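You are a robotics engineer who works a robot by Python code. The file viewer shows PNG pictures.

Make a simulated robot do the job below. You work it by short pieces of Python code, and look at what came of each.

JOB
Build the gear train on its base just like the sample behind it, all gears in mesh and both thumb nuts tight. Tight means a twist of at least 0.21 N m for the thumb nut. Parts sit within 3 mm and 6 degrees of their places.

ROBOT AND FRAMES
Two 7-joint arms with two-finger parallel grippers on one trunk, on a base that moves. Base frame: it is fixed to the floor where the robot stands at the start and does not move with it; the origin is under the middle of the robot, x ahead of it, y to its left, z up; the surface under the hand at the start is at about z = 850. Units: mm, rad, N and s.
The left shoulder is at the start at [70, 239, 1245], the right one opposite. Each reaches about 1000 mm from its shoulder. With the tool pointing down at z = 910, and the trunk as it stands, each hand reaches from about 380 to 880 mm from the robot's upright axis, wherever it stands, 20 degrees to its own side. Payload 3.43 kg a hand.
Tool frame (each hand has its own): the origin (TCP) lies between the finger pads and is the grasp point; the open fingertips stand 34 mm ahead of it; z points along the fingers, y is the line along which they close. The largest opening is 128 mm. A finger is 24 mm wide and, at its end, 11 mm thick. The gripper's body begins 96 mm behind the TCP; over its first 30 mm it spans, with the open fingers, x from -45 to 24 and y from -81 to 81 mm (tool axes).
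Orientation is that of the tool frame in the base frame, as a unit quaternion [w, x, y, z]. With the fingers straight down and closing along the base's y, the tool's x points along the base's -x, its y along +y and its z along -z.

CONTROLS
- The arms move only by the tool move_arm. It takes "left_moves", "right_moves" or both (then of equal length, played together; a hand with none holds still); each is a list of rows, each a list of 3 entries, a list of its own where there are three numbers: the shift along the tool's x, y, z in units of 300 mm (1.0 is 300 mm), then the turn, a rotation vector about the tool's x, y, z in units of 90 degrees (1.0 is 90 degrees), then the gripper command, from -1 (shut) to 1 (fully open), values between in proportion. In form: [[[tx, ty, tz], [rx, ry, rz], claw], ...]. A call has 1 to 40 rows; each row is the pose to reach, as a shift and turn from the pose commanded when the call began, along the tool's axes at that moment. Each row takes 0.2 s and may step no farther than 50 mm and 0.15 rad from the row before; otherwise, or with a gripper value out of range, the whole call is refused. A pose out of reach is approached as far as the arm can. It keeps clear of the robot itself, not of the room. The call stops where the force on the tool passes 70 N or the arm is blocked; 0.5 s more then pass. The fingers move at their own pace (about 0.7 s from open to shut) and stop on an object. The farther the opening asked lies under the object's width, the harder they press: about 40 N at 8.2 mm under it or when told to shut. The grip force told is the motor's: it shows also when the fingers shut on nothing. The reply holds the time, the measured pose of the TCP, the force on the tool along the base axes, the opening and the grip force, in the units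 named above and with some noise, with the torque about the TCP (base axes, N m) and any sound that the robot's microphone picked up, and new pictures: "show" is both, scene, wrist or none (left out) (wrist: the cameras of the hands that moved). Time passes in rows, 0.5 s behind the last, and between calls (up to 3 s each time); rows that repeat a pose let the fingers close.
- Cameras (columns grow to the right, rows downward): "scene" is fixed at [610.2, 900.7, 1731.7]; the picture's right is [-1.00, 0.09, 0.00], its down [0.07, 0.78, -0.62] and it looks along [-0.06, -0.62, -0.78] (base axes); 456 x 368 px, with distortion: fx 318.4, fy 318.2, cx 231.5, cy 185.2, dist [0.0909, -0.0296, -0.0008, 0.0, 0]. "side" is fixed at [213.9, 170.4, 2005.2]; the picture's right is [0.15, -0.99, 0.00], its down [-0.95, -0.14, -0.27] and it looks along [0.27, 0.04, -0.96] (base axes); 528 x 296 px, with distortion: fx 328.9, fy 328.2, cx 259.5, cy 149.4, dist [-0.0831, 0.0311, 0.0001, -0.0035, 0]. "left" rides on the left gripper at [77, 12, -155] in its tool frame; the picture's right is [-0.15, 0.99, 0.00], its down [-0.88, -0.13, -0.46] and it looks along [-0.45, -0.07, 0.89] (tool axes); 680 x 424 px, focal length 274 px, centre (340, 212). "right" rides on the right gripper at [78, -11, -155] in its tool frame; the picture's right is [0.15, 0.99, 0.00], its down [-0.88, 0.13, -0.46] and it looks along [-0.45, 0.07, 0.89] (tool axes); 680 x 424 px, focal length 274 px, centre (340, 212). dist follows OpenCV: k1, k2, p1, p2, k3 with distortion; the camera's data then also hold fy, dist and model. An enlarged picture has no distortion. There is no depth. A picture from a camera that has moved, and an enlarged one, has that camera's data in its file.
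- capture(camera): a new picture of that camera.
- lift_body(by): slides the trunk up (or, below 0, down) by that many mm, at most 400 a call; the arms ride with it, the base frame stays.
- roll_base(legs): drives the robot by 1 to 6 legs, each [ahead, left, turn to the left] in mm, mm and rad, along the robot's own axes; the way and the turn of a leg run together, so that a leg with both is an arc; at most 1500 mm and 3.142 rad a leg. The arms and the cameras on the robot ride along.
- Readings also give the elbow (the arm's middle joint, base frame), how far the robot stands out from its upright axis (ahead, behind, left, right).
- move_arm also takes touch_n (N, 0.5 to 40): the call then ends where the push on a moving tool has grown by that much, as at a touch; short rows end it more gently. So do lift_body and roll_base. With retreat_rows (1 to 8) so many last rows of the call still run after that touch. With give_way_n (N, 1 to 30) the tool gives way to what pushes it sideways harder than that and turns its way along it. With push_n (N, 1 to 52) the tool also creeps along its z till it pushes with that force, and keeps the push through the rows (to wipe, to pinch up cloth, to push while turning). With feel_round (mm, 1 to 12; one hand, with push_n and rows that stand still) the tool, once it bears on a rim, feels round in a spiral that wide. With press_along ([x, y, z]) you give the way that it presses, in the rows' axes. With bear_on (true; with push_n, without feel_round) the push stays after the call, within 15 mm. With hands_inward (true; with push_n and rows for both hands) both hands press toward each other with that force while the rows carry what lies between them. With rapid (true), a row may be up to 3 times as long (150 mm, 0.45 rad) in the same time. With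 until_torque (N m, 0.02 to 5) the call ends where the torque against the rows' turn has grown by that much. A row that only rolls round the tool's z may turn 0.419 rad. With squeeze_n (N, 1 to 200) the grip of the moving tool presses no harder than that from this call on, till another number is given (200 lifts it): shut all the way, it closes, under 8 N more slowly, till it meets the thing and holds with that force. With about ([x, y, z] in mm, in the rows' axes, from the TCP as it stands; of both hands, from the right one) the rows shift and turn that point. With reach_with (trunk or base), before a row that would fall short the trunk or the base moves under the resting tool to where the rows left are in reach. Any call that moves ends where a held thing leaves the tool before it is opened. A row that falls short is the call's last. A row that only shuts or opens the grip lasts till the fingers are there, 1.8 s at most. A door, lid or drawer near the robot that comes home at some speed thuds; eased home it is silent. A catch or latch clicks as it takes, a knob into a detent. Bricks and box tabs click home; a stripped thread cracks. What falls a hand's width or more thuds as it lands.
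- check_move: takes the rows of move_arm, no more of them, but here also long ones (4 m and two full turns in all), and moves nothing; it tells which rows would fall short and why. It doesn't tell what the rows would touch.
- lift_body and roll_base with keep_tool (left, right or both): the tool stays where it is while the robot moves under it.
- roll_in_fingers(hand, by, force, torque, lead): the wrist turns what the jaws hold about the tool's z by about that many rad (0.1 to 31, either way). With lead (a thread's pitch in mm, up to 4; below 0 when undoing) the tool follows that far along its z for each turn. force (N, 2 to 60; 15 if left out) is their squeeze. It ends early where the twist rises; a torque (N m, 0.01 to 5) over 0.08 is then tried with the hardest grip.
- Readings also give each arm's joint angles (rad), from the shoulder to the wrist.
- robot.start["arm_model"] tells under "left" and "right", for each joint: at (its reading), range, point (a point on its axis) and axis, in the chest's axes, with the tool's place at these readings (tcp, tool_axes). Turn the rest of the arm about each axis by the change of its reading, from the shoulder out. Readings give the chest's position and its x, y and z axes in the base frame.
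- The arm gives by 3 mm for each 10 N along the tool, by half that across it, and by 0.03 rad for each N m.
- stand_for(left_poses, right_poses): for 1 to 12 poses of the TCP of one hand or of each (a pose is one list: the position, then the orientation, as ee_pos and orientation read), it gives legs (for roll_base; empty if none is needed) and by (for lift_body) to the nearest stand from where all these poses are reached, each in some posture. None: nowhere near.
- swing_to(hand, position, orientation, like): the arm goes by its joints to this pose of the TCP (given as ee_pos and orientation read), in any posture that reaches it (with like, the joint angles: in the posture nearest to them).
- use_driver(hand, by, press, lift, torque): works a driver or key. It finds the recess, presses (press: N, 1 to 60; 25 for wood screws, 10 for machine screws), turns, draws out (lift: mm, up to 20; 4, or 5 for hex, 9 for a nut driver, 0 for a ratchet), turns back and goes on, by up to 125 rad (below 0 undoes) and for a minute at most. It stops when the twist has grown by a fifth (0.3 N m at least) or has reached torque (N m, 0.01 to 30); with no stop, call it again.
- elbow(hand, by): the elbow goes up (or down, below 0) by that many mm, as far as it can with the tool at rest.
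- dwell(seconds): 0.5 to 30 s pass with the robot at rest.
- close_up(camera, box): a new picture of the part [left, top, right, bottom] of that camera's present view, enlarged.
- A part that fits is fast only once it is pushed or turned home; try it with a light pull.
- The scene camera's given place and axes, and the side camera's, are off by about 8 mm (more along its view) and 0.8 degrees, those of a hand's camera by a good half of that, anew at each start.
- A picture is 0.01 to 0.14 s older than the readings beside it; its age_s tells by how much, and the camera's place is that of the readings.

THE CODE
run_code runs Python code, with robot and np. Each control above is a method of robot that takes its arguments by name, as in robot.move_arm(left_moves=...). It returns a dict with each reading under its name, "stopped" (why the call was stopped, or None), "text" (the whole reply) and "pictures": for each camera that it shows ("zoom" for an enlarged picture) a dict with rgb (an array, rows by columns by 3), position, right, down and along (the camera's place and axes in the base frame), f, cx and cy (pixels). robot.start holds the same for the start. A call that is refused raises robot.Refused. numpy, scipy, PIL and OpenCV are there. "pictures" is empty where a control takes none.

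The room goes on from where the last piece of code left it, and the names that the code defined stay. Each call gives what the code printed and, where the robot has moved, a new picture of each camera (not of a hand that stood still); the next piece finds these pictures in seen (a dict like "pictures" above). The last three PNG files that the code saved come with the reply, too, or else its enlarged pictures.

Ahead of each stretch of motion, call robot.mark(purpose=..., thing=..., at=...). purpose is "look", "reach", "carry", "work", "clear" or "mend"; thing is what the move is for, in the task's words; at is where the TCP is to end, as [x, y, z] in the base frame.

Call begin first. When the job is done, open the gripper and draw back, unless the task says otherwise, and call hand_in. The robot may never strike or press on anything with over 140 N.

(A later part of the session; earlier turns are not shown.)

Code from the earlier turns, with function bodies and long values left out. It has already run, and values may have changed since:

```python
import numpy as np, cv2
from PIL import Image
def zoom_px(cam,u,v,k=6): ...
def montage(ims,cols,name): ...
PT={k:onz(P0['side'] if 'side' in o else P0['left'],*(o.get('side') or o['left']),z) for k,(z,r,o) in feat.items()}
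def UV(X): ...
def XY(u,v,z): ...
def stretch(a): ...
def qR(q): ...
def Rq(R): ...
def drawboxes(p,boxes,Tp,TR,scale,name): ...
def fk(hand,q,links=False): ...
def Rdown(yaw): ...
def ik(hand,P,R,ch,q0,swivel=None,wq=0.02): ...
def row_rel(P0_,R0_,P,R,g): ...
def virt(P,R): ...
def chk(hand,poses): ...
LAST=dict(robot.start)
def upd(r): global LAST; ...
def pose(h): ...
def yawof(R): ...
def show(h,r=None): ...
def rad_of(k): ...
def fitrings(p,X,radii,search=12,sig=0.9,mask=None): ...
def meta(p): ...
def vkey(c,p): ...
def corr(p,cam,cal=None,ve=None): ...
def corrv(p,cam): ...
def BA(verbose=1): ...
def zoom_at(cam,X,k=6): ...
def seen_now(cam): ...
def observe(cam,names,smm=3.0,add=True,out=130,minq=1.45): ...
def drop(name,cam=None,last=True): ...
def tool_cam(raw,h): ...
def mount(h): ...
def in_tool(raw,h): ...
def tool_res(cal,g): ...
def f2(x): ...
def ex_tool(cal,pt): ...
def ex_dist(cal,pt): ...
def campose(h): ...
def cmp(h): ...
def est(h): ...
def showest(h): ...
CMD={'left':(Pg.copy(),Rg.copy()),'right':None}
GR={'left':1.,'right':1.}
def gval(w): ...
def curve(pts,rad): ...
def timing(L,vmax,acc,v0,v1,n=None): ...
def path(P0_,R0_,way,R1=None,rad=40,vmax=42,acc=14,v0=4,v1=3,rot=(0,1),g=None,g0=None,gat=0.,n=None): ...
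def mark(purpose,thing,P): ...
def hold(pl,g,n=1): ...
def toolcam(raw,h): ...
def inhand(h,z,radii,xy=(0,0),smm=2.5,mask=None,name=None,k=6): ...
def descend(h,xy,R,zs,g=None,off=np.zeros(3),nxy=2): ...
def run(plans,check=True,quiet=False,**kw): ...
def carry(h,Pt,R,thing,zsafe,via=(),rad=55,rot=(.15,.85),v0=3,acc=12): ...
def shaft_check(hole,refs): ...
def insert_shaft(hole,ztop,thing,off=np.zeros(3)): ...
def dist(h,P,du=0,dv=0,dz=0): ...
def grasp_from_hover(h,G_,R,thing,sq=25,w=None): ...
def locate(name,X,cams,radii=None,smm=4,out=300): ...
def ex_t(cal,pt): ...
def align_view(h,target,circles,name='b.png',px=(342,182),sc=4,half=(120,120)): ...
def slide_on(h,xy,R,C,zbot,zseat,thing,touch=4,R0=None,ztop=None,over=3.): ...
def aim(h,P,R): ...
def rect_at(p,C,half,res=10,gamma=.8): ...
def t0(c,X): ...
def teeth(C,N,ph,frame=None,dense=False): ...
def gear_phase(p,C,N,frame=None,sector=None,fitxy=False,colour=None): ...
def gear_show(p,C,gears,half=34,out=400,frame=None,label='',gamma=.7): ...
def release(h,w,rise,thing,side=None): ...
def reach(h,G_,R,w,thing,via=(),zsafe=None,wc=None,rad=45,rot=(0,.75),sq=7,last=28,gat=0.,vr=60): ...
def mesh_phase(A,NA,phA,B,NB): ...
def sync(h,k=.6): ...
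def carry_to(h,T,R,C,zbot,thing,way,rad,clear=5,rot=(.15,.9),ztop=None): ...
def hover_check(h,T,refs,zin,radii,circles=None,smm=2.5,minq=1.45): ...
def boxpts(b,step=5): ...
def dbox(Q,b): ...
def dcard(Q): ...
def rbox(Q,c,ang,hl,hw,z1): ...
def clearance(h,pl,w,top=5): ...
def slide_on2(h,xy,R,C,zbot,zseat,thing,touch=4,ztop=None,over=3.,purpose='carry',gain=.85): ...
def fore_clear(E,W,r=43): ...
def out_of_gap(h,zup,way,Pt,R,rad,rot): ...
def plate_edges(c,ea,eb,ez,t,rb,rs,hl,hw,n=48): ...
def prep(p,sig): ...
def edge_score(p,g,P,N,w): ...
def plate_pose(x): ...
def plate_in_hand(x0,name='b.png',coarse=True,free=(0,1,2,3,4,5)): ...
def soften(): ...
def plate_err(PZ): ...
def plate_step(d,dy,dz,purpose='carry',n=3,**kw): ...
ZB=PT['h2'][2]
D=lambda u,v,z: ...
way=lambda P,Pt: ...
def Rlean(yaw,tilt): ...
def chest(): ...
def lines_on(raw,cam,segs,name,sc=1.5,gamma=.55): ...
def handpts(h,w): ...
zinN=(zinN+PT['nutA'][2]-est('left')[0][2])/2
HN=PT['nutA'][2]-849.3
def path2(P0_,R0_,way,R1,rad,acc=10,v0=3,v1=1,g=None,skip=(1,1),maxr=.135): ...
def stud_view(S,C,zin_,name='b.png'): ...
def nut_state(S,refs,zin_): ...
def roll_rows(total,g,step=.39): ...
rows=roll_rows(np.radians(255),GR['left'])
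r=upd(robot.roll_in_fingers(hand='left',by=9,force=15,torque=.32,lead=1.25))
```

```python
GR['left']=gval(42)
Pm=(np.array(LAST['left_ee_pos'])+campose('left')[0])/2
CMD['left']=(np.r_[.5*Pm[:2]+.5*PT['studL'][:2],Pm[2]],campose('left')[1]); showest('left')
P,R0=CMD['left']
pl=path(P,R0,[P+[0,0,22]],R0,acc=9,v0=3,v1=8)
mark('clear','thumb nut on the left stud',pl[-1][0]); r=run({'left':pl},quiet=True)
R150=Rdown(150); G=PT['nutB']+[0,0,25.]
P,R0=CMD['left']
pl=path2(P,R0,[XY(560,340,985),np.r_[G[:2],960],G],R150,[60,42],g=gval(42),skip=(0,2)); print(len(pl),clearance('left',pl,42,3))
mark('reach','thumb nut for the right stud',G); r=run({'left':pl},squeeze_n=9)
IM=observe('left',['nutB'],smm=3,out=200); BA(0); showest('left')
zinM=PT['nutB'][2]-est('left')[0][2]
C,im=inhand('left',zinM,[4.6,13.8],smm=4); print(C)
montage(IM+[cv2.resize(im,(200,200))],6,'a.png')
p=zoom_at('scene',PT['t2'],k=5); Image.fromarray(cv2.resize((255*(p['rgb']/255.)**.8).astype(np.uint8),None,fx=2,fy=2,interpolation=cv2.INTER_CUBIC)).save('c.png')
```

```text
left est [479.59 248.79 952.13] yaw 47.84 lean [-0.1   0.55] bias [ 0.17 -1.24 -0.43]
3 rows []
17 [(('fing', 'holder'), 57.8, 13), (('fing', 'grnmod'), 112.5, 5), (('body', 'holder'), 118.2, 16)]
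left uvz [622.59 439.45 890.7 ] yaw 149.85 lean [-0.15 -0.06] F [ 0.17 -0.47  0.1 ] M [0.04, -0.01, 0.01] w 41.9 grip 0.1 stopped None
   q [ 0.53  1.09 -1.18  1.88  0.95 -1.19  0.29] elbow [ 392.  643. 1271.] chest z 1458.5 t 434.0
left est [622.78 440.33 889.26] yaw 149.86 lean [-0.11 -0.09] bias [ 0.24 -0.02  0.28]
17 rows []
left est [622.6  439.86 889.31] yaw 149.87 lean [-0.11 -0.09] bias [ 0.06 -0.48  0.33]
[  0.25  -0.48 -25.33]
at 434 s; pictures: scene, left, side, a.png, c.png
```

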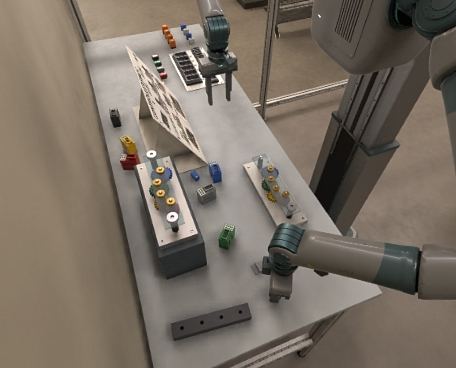

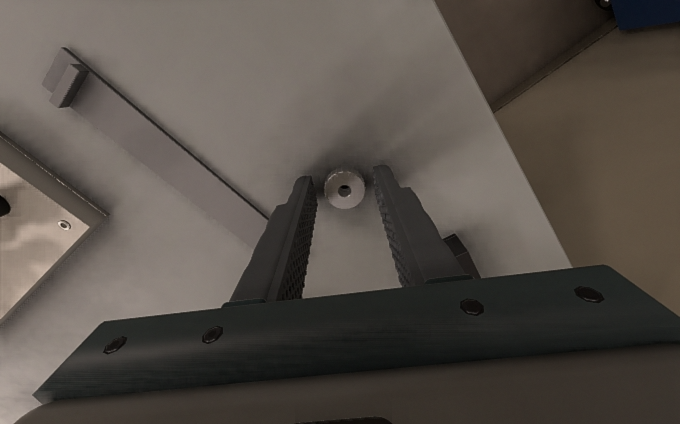

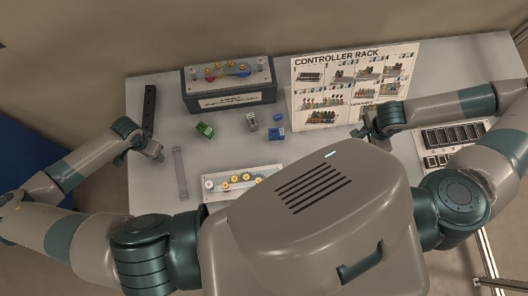

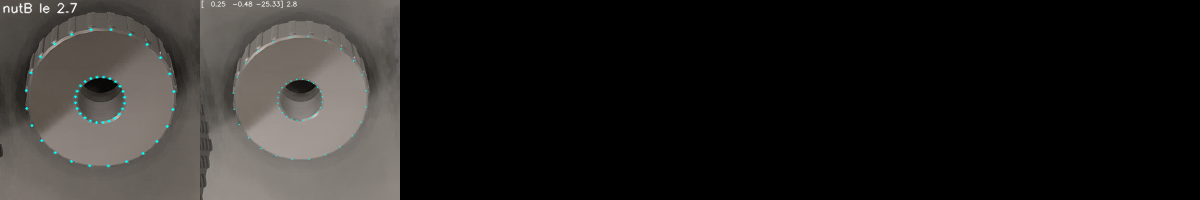

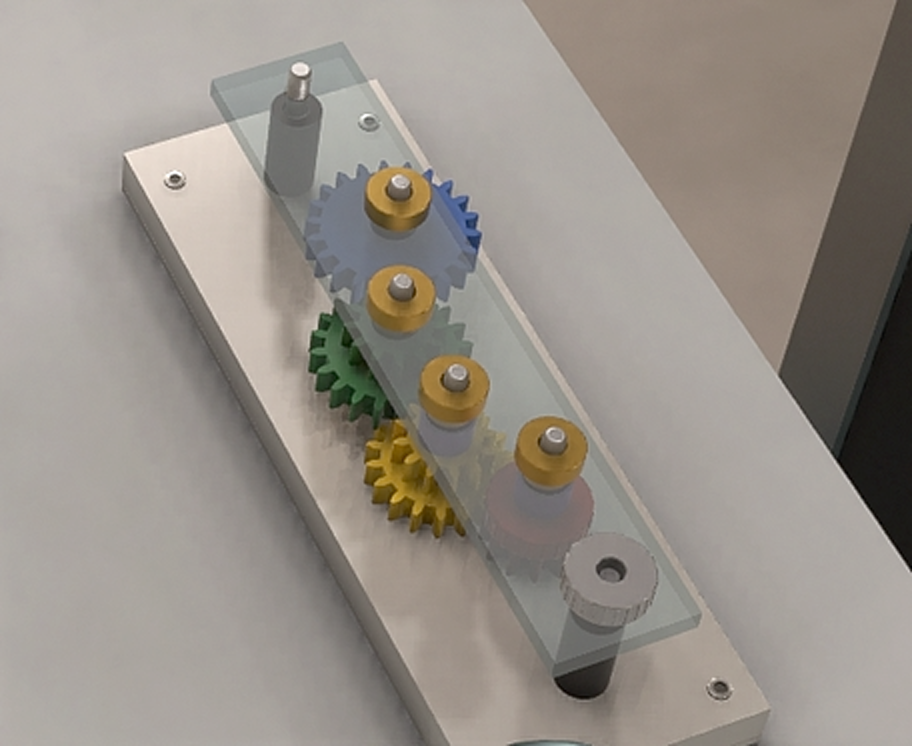

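```python
for k in ['scrA','scrB','scrC','scrD','studR']:
    Cs,_=locate(k,PT[k],['scene'],smm=2); print('     d',UV(Cs[0]-PT[k]))
Cs,ims=locate('nutL',np.r_[PT['studL'][:2],ZB+60],['scene','side'],radii=[13.8,4.6],smm=3)
P,R=CMD['left']
mark('reach','thumb nut for the right stud',P)
r=run({'left':[(P,R,gval(33)),(P,R,gval(24.3)),(P,R,gval(24.3))]},squeeze_n=9)
Cm,im=inhand('left',zinM,[4.6,13.8],smm=3); print(Cm)
assert 26<LAST['left_gripper_width']<29 and abs(Cm[0])<1.2
S=PT['studR']; R250=Rdown(250); P,R0=CMD['left']
Pt=np.r_[S[:2]-(R250@[Cm[0],-Cm[1],0])[:2],S[2]-zinM+HN+4.5]
plM=path2(P,R0,[np.r_[P[:2],980],XY(545,200,990),np.r_[Pt[:2],985],Pt],R250,[55,80,9]); print(len(plM),clearance('left',plM,28,3))
mark('carry','thumb nut for the right stud',Pt); r=run({'left':plM})
IM=observe('left',['scrC','scrD','t4','t3'],smm=2.5,out=180,add=False)
Cm2,im=inhand('left',zinM,[4.6,13.8]); print(Cm2); montage(IM+[cv2.resize(im,(180,180))],7,'a.png')
T=stud_view(PT['studR'],Cm2,zinM)
p=zoom_at('scene',PT['studR']); Image.fromarray(cv2.resize((255*(p['rgb']/255.)**.8).astype(np.uint8),None,fx=2,fy=2,interpolation=cv2.INTER_CUBIC)).save('c.png')
print(LAST["left joints allow a turn about the tool's z of"] if "left joints allow a turn about the tool's z of" in LAST else '')
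```

```text
scrA scene [502.94 268.   870.05] q 3.1
     d [-14.12  -2.24   0.  ]
   scrB scene [440.9  269.97 870.2 ] q 1.4
     d [-0.04 -0.6   0.  ]
   scrC scene [516.86  13.93 870.09] q 2.0
     d [ 0.01 -0.19  0.  ]
   scrD scene [440.75  13.87 870.03] q 1.7
     d [-0.01 -0.13  0.  ]
   studR scene [478.97  27.27 925.  ] q 1.8
     d [ 0.06 -0.04 -0.  ]
   nutL scene [479.46 250.86 929.49] q 2.3
   nutL side [478.75 250.18 929.49] q 2.1
  tri [478.97 250.31 928.47] [0.01, 0.01]
left uvz [622.03 441.07 889.4 ] yaw 149.85 lean [0. 0.] F [-0.3   1.45  3.1 ] M [0.01, 0.01, -0.02] w 26.7 grip 11.2 stopped None
   q [ 0.53  1.09 -1.18  1.88  0.95 -1.19  0.29] elbow [ 392.  645. 1268.] chest z 1458.5 t 435.6
left est [622.21 441.51 888.64] yaw 149.96 lean [0.06 0.15] bias [-0.33  1.16 -0.34]
3 rows []
[  0.58  -0.34 -25.33]
17 [(('fing', 'holder'), 61.7, 0), (('fing', 'grnmod'), 80.7, 7), (('fing', 'blumod'), 105.6, 13)]
left uvz [479.86  26.83 969.6 ] yaw 250.08 lean [0.26 0.26] F [ 0.06  0.19 -0.7 ] M [0.01, 0.01, 0.01] w 26.7 grip 10.3 stopped None
   q [ 0.54  0.24 -1.41  2.2   0.62 -1.98  2.89] elbow [ 489.  350. 1095.] chest z 1457.4 t 439.5
left est [480.64  27.89 969.25] yaw 250.14 lean [0.22 0.25] bias [ 1.21  0.15 -0.41]
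17 rows []
[  0.35  -0.42 -25.33]
stud top in tool [  1.37  -1.52 -44.24]
[6.283, -0.175]
at 440 s; pictures: scene, left, side, a.png, b.png, c.png
```

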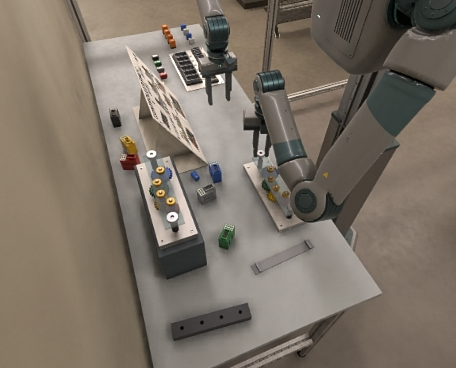

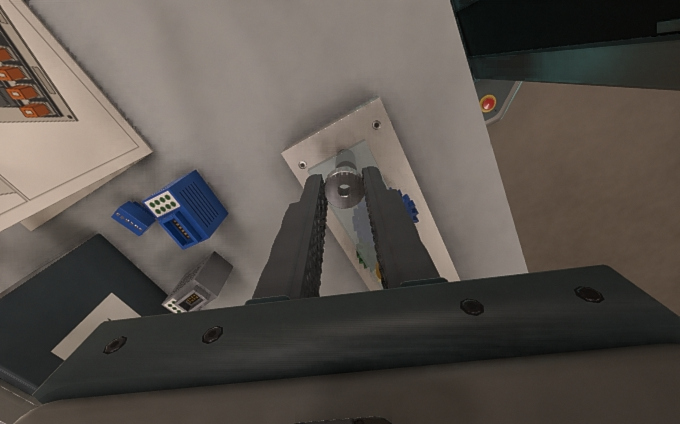

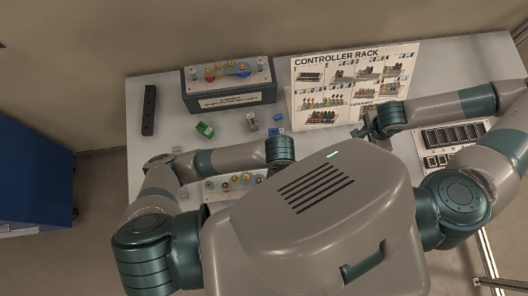

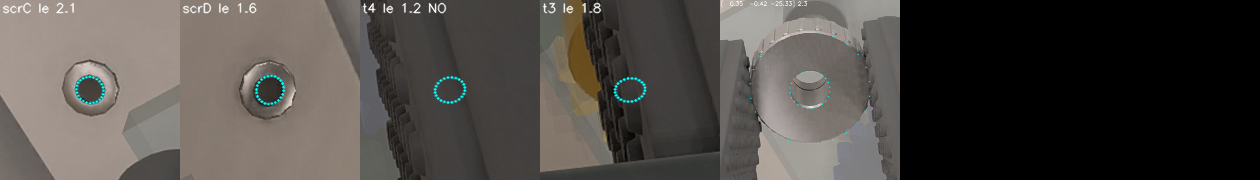

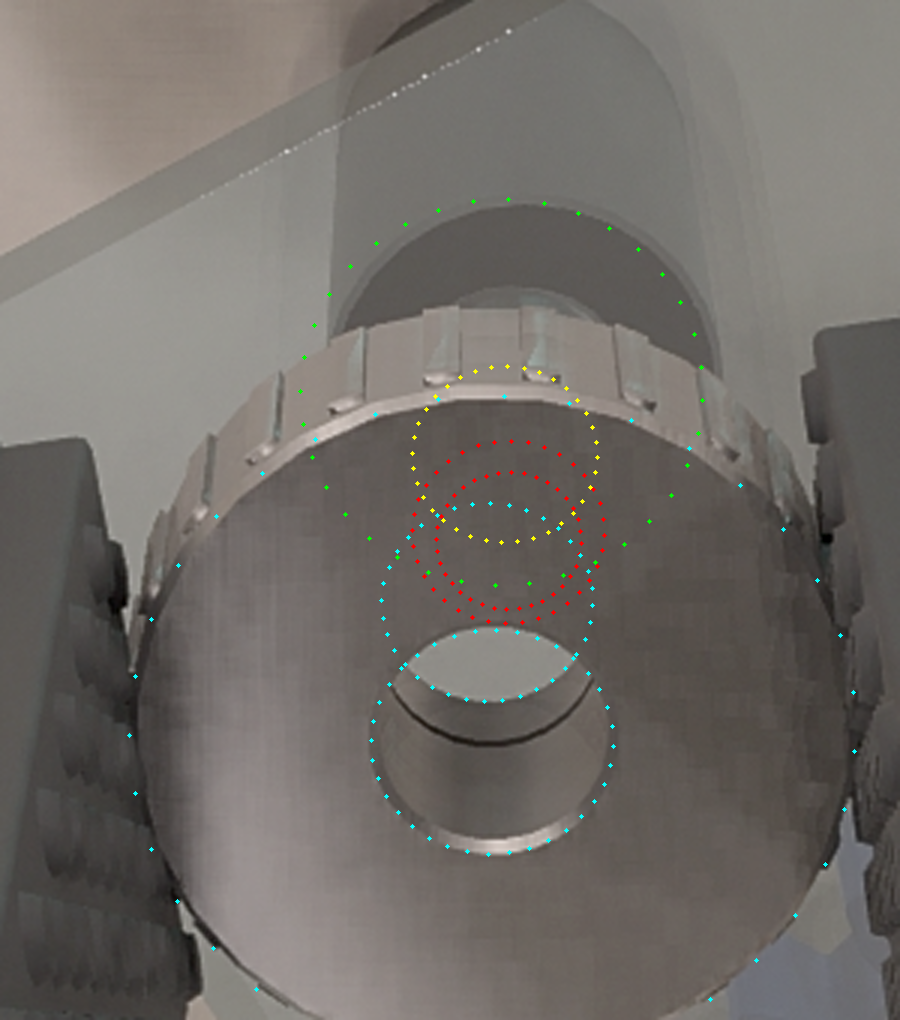

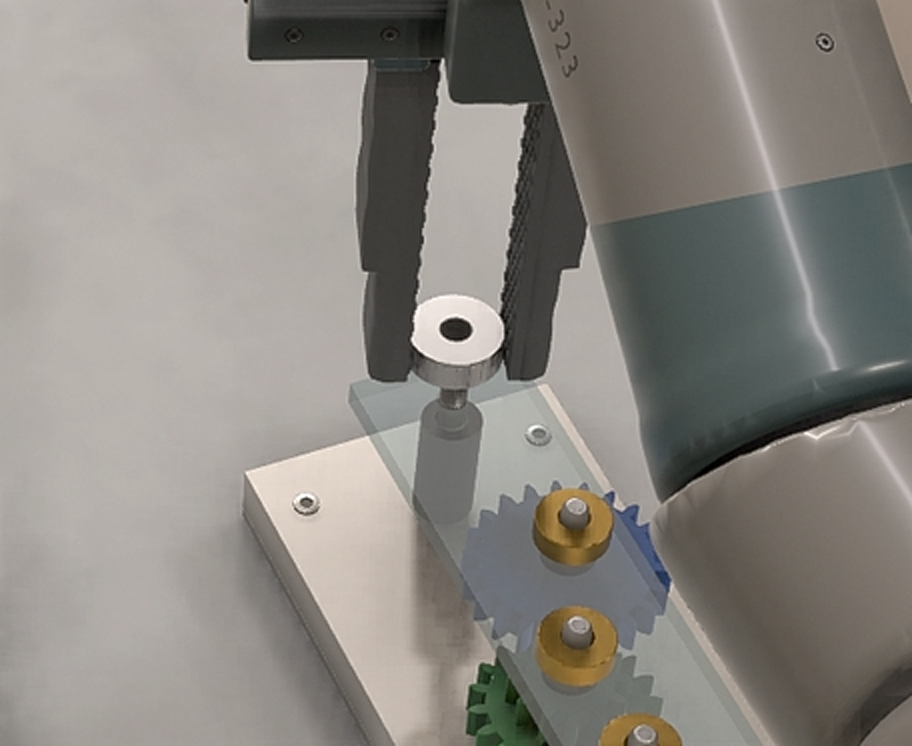

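```python
IM=observe('left',['scrC','scrD'],smm=2.5,out=180); BA(0); showest('left')
T=stud_view(PT['studR'],Cm2,zinM,'d.png')
Cs,_=locate('nut',np.r_[Pt[:2],est('left')[0][2]+zinM],['scene','left'],radii=[13.8,4.6],smm=3); print('stud',UV(PT['studR']))
P,R=CMD['left']; Pe,Re=est('left')
d=Re@np.array([T[0]-Cm2[0],-(T[1]-Cm2[1]),0]); d[2]=0; d=d+np.r_[(Re[:,2]*4.5)[:2],0]; print('shift',UV(d))
gap=-(T[2]-(zinM-HN)); print(gap)
```

```text
left est [481.32  27.76 968.99] yaw 250.16 lean [0.26 0.25] bias [ 1.89  0.02 -0.67]
stud top in tool [  1.49  -2.26 -43.94]
   nut scene [480.8   28.03 943.66] q 2.7
   nut left [480.87  27.76 943.66] q 2.3
  tri [480.81  27.86 943.51] [0.1, 0.1]
stud [478.89  27.32 925.04]
shift [-2.1  -0.43  0.  ]
3.769490338124477
at 440 s; pictures: d.png
```

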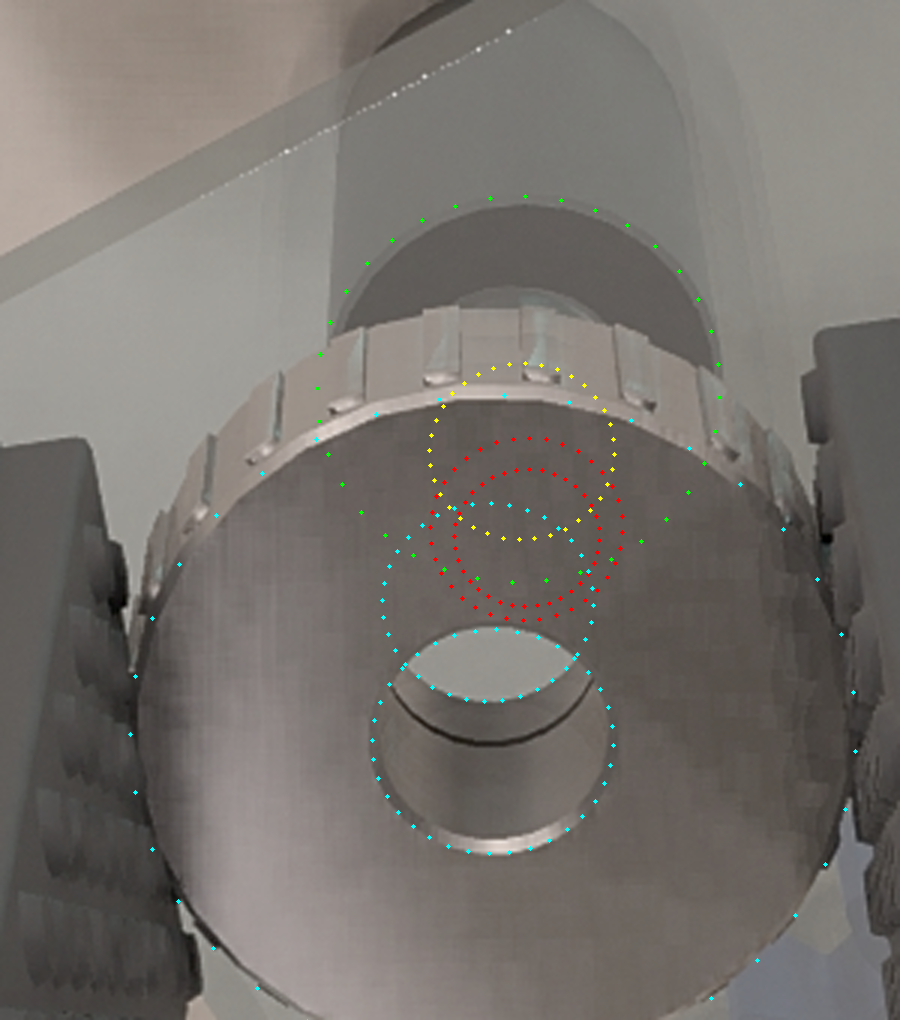

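```python
dd=D(-1.35,-.45,0)
zs=[-.6,-1.6,-gap+.9,-gap-.2,-gap-1.3,-gap-2.5,-gap-3.7,-gap-4.7,-gap-5.5]
pl=[(P+dd+[0,0,z],R,None) for z in zs]
mark('carry','thumb nut on the right stud',P+dd-[0,0,gap+5]); r=run({'left':pl},touch_n=2.5)
Cm3,T=nut_state('studR',['scrC','scrD'],zinM)
```

```text
left uvz [478.13  26.61 965.5 ] yaw 250.00 lean [0.26 0.26] F [-0.21  0.69  0.  ] M [0.06, -0.04, 0.01] w 26.7 grip 10.3 stopped stopped in row 7 (left hand): the force on the tool changed by as much as was asked; the commanded pose now lies on the row's line, as far along as the tool got
   q [ 0.53  0.24 -1.42  2.2   0.61 -1.98  2.89] elbow [ 488.  349. 1096.] chest z 1457.3 t 441.4
left est [477.75  26.8  964.14] yaw 250.10 lean [0.31 0.28] bias [-0.33 -0.5  -0.68]
9 rows []
left est [478.72  26.45 964.34] yaw 250.13 lean [0.36 0.26] bias [ 0.64 -0.85 -0.48]
nut in hand [  0.32  -0.4  -25.33]
stud top in tool [ -0.63  -0.36 -39.28]
depth on stud 0.88
at 441 s; pictures: scene, left, side, a.png, b.png, c.png
```

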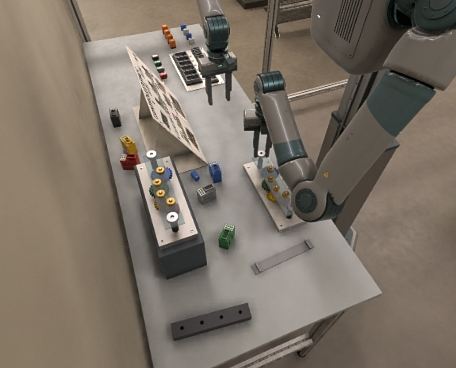

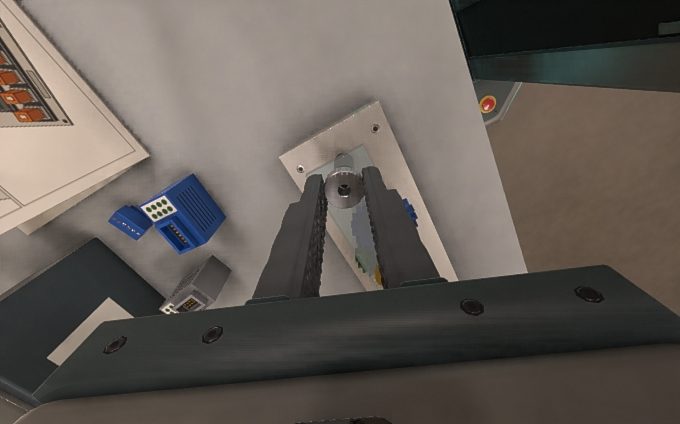

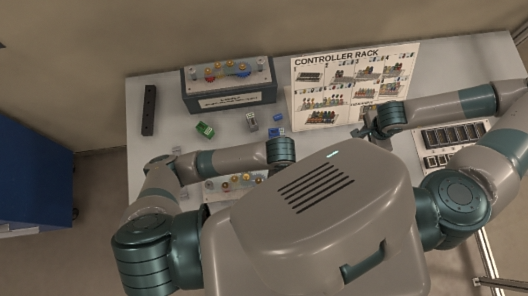

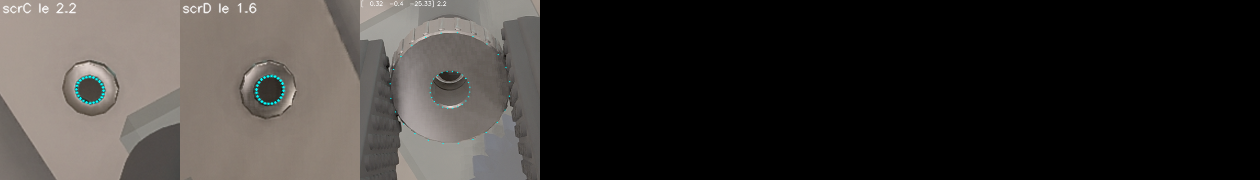

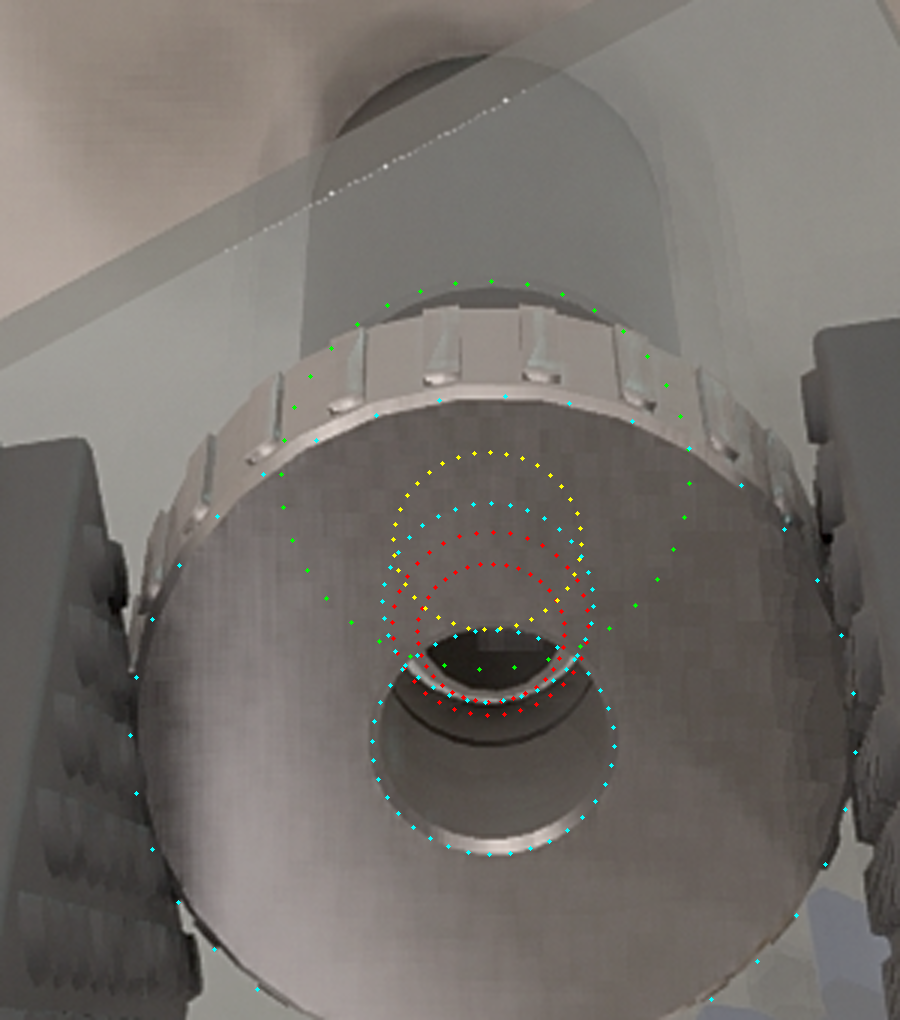

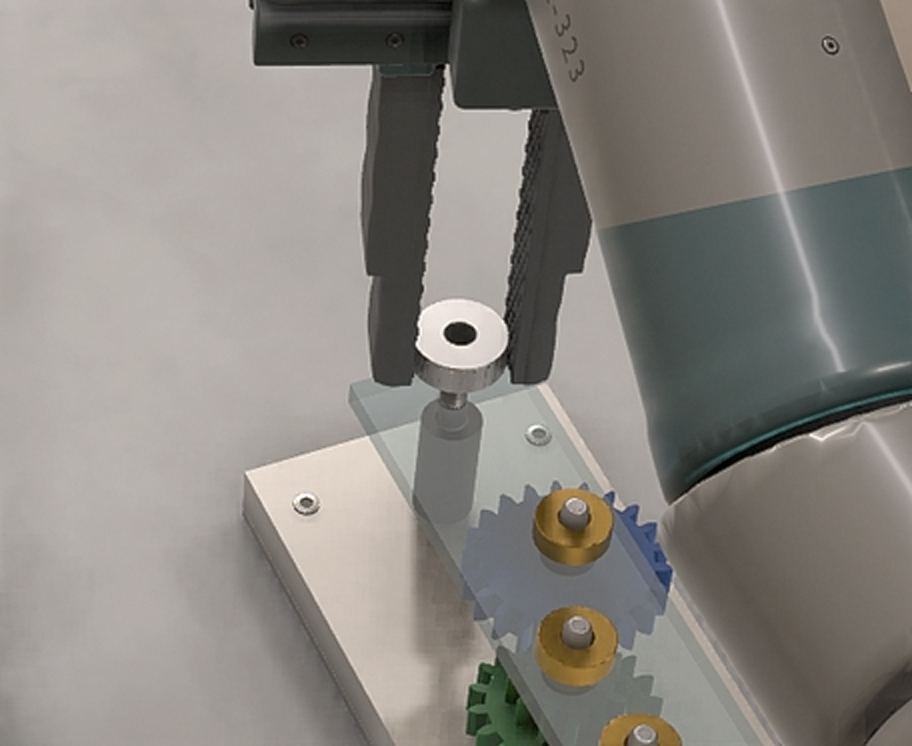

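```python
P,R=CMD['left']
dd=-.62*R[:,0]; dd[2]=0; print(UV(dd))
zs=[.2,-.7,-1.6,-2.6,-3.6,-4.4]
pl=[(P+dd+[0,0,z],R,None) for z in zs]
mark('carry','thumb nut on the right stud',P+dd-[0,0,4.4]); r=run({'left':pl},touch_n=3)
Cm3,T=nut_state('studR',['scrC','scrD'],zinM)
```

```text
[0.21 0.58 0.  ]
left uvz [479.17  28.7  961.5 ] yaw 250.00 lean [0.41 0.21] F [ 1.65 -0.07  0.6 ] M [0.0, -0.08, 0.03] w 26.7 grip 10.7 stopped None
   q [ 0.53  0.24 -1.42  2.19  0.6  -1.97  2.88] elbow [ 485.  350. 1093.] chest z 1457.4 t 443.0
left est [477.6   26.88 960.97] yaw 250.10 lean [0.34 0.21] bias [-0.69 -0.99  0.55]
6 rows []
left est [478.56  27.1  960.62] yaw 250.11 lean [0.38 0.22] bias [ 0.27 -0.77  0.2 ]
nut in hand [  0.3   -0.34 -25.33]
stud top in tool [ -0.09  -0.01 -35.55]
depth on stud 4.62
at 443 s; pictures: scene, left, side, a.png, b.png, c.png
```

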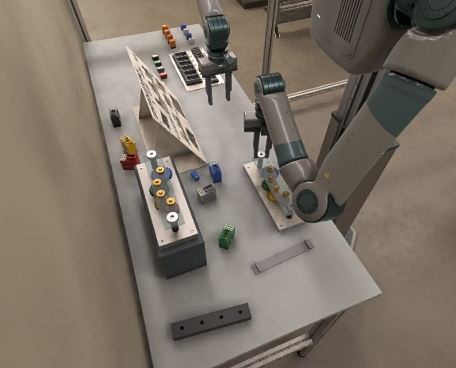

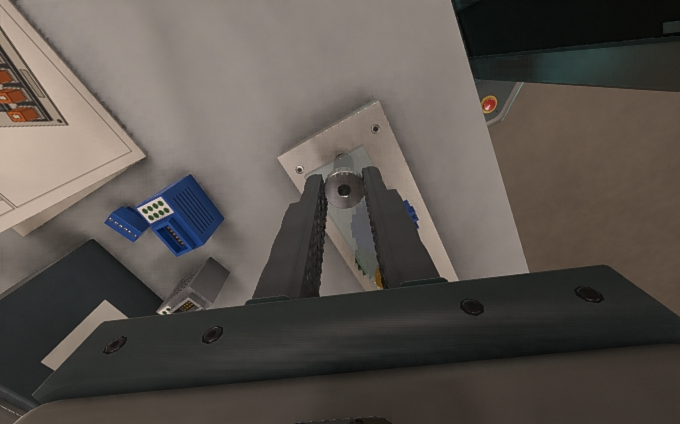

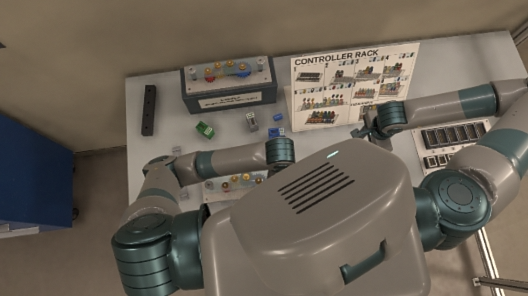

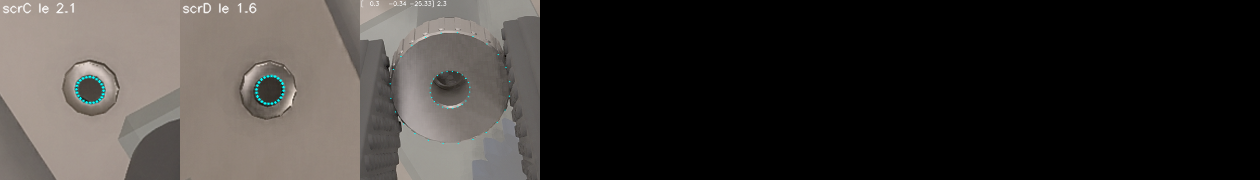

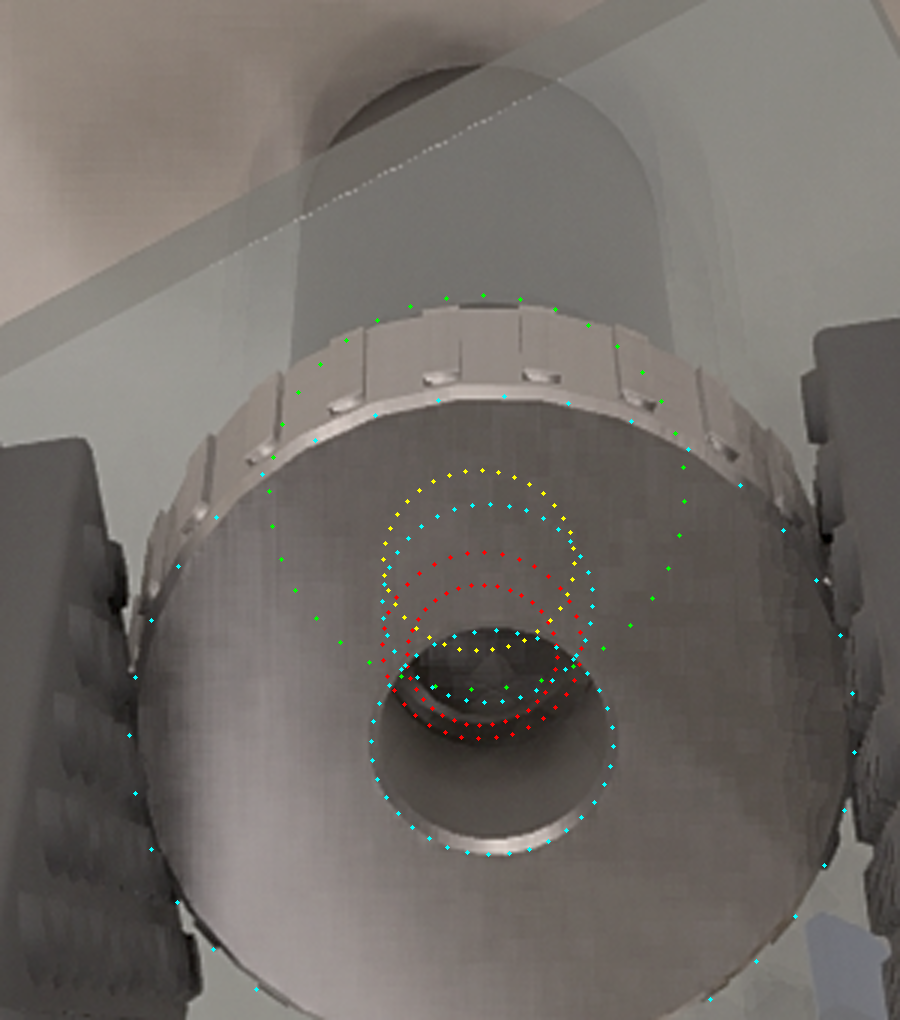

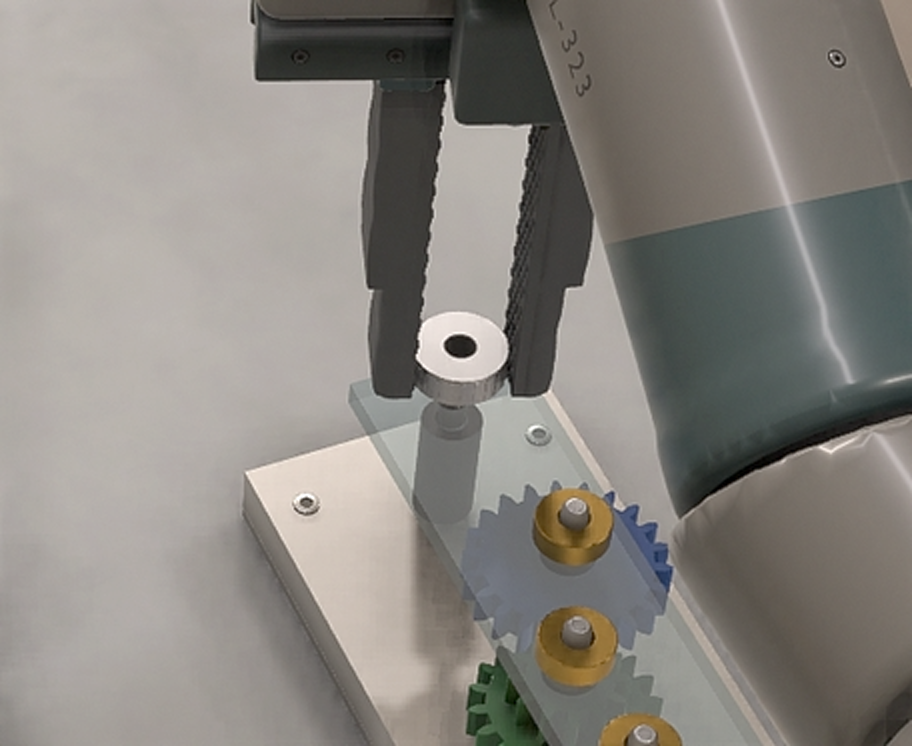

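```python
def brief(r): print('\n'.join(l for l in r['text'].split('\n') if not l.startswith(('right','chest','trunk','robot','stands','left_ee','left_ori'))))
mark('work','thumb nut on the right stud',CMD['left'][0]-[0,0,2])
rows=roll_rows(5.6,GR['left'])
c=robot.check_move(left_moves=rows)['text']; print(c); assert 'every row' in c
r=upd(robot.move_arm(left_moves=rows,push_n=4,until_torque=.15)); brief(r)
CMD['left']=(campose('left')[0],campose('left')[1]); show('left'); showest('left')
Cm3,T=nut_state('studR',['scrC','scrD'],zinM)
```

```text
every row is in reach
time: 447.7
left_contact_force: [2.8, 0.4, 2.2]
left_moment: [0.04, -0.1, 0.03]
left_gripper_width: 26.7
left_finger_force: 10.8
left_joint angles: [1.607, -0.281, -2.541, 2.187, 0.888, -0.803, -1.641]
left_elbow: [605.7, 328.5, 1444.1]
left joints allow a turn about the tool's z of: [1.396, -5.76]
left uvz [479.42  27.79 957.9 ] yaw 289.04 lean [0.08 0.08] F [ 2.8  -0.42  2.2 ] M [0.04, -0.1, 0.03] w 26.7 grip 10.8 stopped None
   q [ 1.61 -0.28 -2.54  2.19  0.89 -0.8  -1.64] elbow [ 674.  142. 1444.] chest z 1455.9 t 447.7
left est [478.09  28.29 958.02] yaw 289.03 lean [-0.01  0.23] bias [0. 0. 0.]
left est [478.82  27.55 957.84] yaw 289.14 lean [0.05 0.2 ] bias [ 0.73 -0.74 -0.18]
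nut in hand [  0.41  -0.33 -25.33]
stud top in tool [  0.26  -0.15 -32.69]
depth on stud 7.47
at 448 s; pictures: scene, left, side, a.png, b.png, c.png
```

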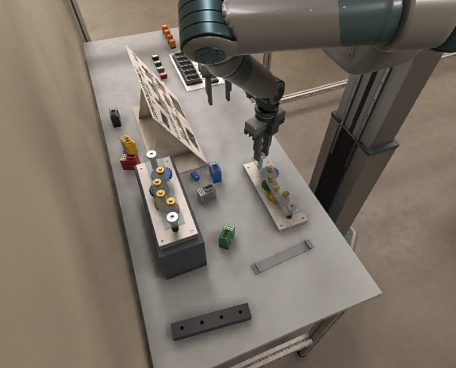

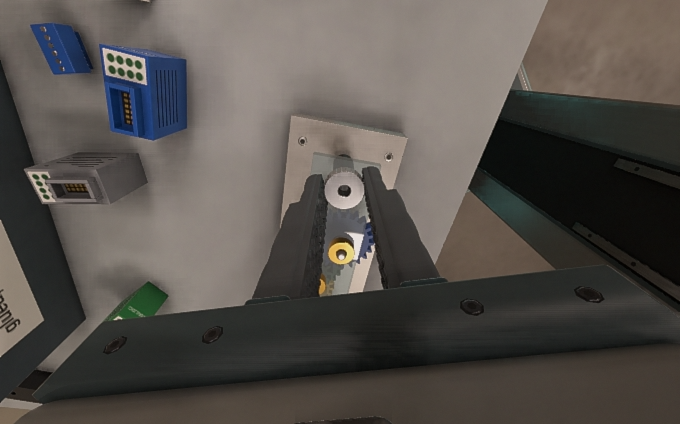

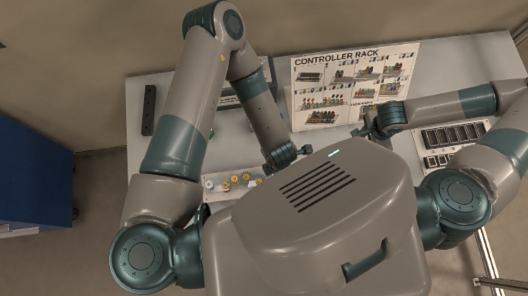

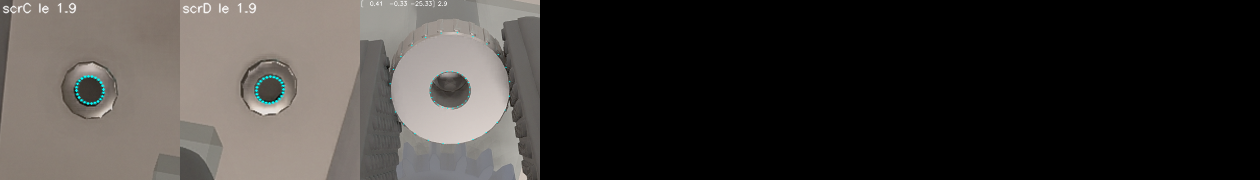

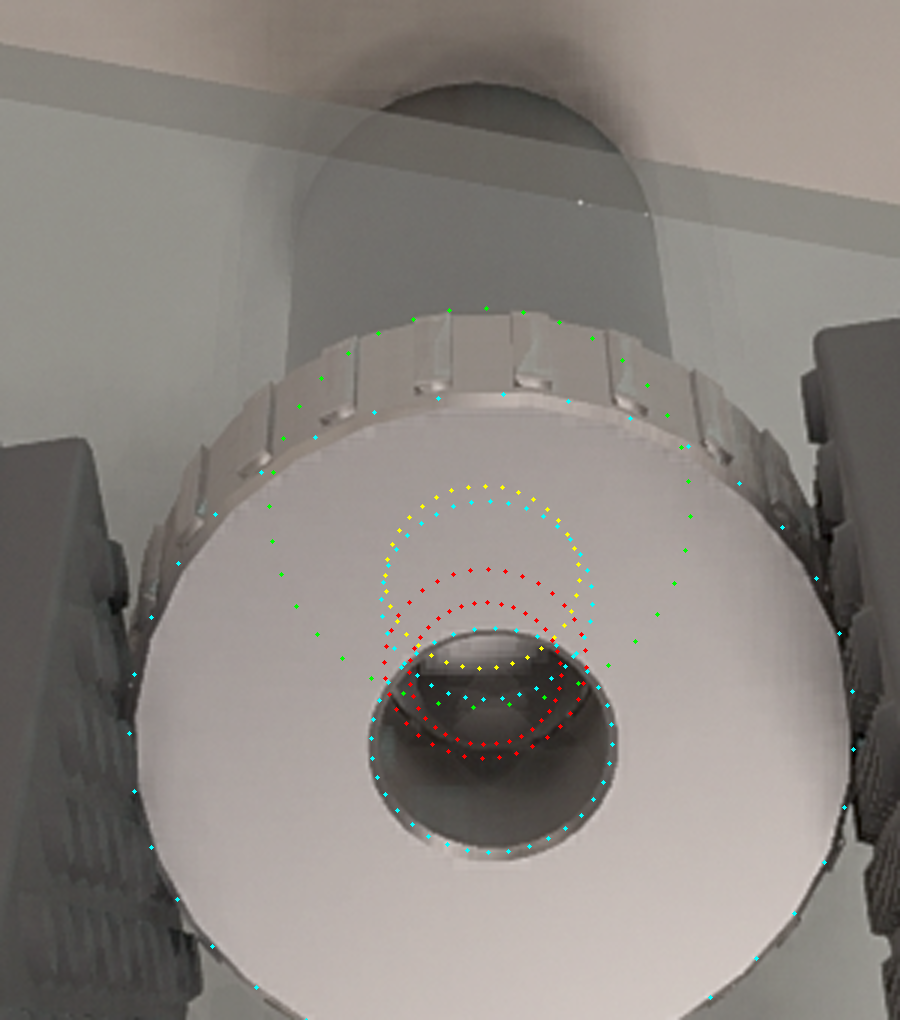

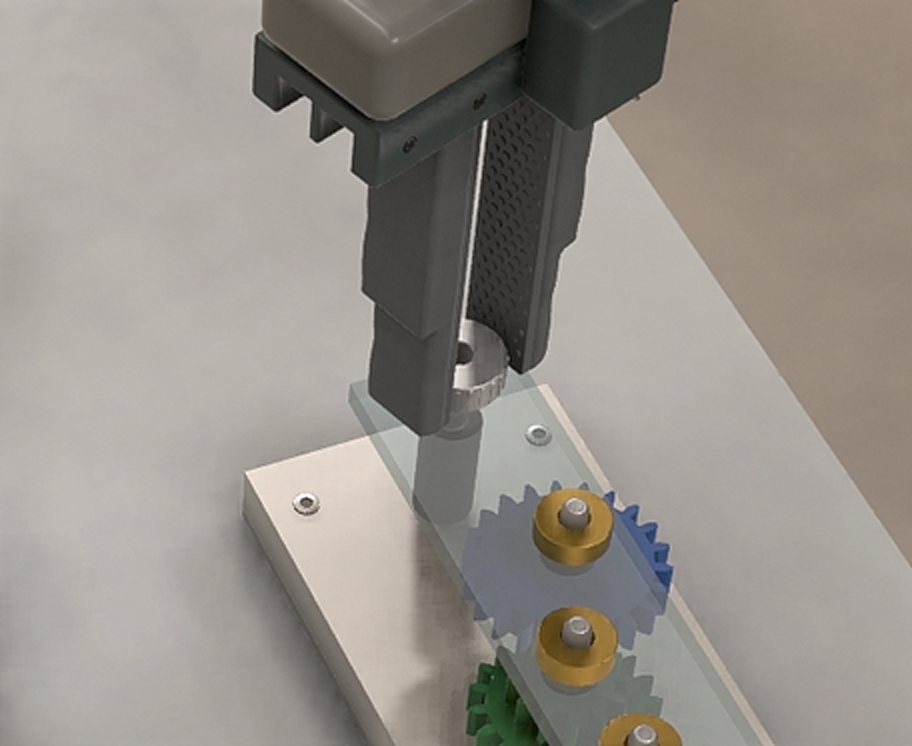

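```python
mark('work','thumb nut on the right stud',CMD['left'][0]-[0,0,4])
r=upd(robot.roll_in_fingers(hand='left',by=26,force=15,torque=.32,lead=1.25)); brief(r)
CMD['left']=(campose('left')[0],campose('left')[1]); show('left'); showest('left')
p=zoom_at('scene',PT['studR']); Image.fromarray(cv2.resize((255*(p['rgb']/255.)**.8).astype(np.uint8),None,fx=2,fy=2,interpolation=cv2.INTER_CUBIC)).save('c.png')
p=zoom_px('left',342,180); Image.fromarray(cv2.resize((255*(p['rgb']/255.)**.7).astype(np.uint8),None,fx=1.5,fy=1.5,interpolation=cv2.INTER_CUBIC)).save('b.png')
```

```text
time: 515.6
left_contact_force: [0.0, 0.7, -0.3]
left_mean force: [-0.12, -0.2, -0.38]
left_moment: [0.01, 0.02, -0.02]
left_gripper_width: 41.8
left_finger_force: 0.0
left_joint angles: [1.588, -0.281, -2.564, 2.166, 0.859, -0.78, -2.676]
left_elbow: [603.7, 328.8, 1440.9]
fingers rolled: 19.897
strokes: 7
left uvz [478.77  26.32 952.9 ] yaw 229.32 lean [-0.34 -0.46] F [ 0.2   0.67 -0.3 ] M [0.01, 0.02, -0.02] w 41.8 grip 0.0 stopped None
   q [ 1.59 -0.28 -2.56  2.17  0.86 -0.78 -2.68] elbow [ 672.  143. 1441.] chest z 1462.0 t 515.6
left est [478.02  27.23 951.96] yaw 229.26 lean [-0.37 -0.4 ] bias [ 0. -0. -0.]
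at 516 s; pictures: scene, left, side, c.png, b.png
```

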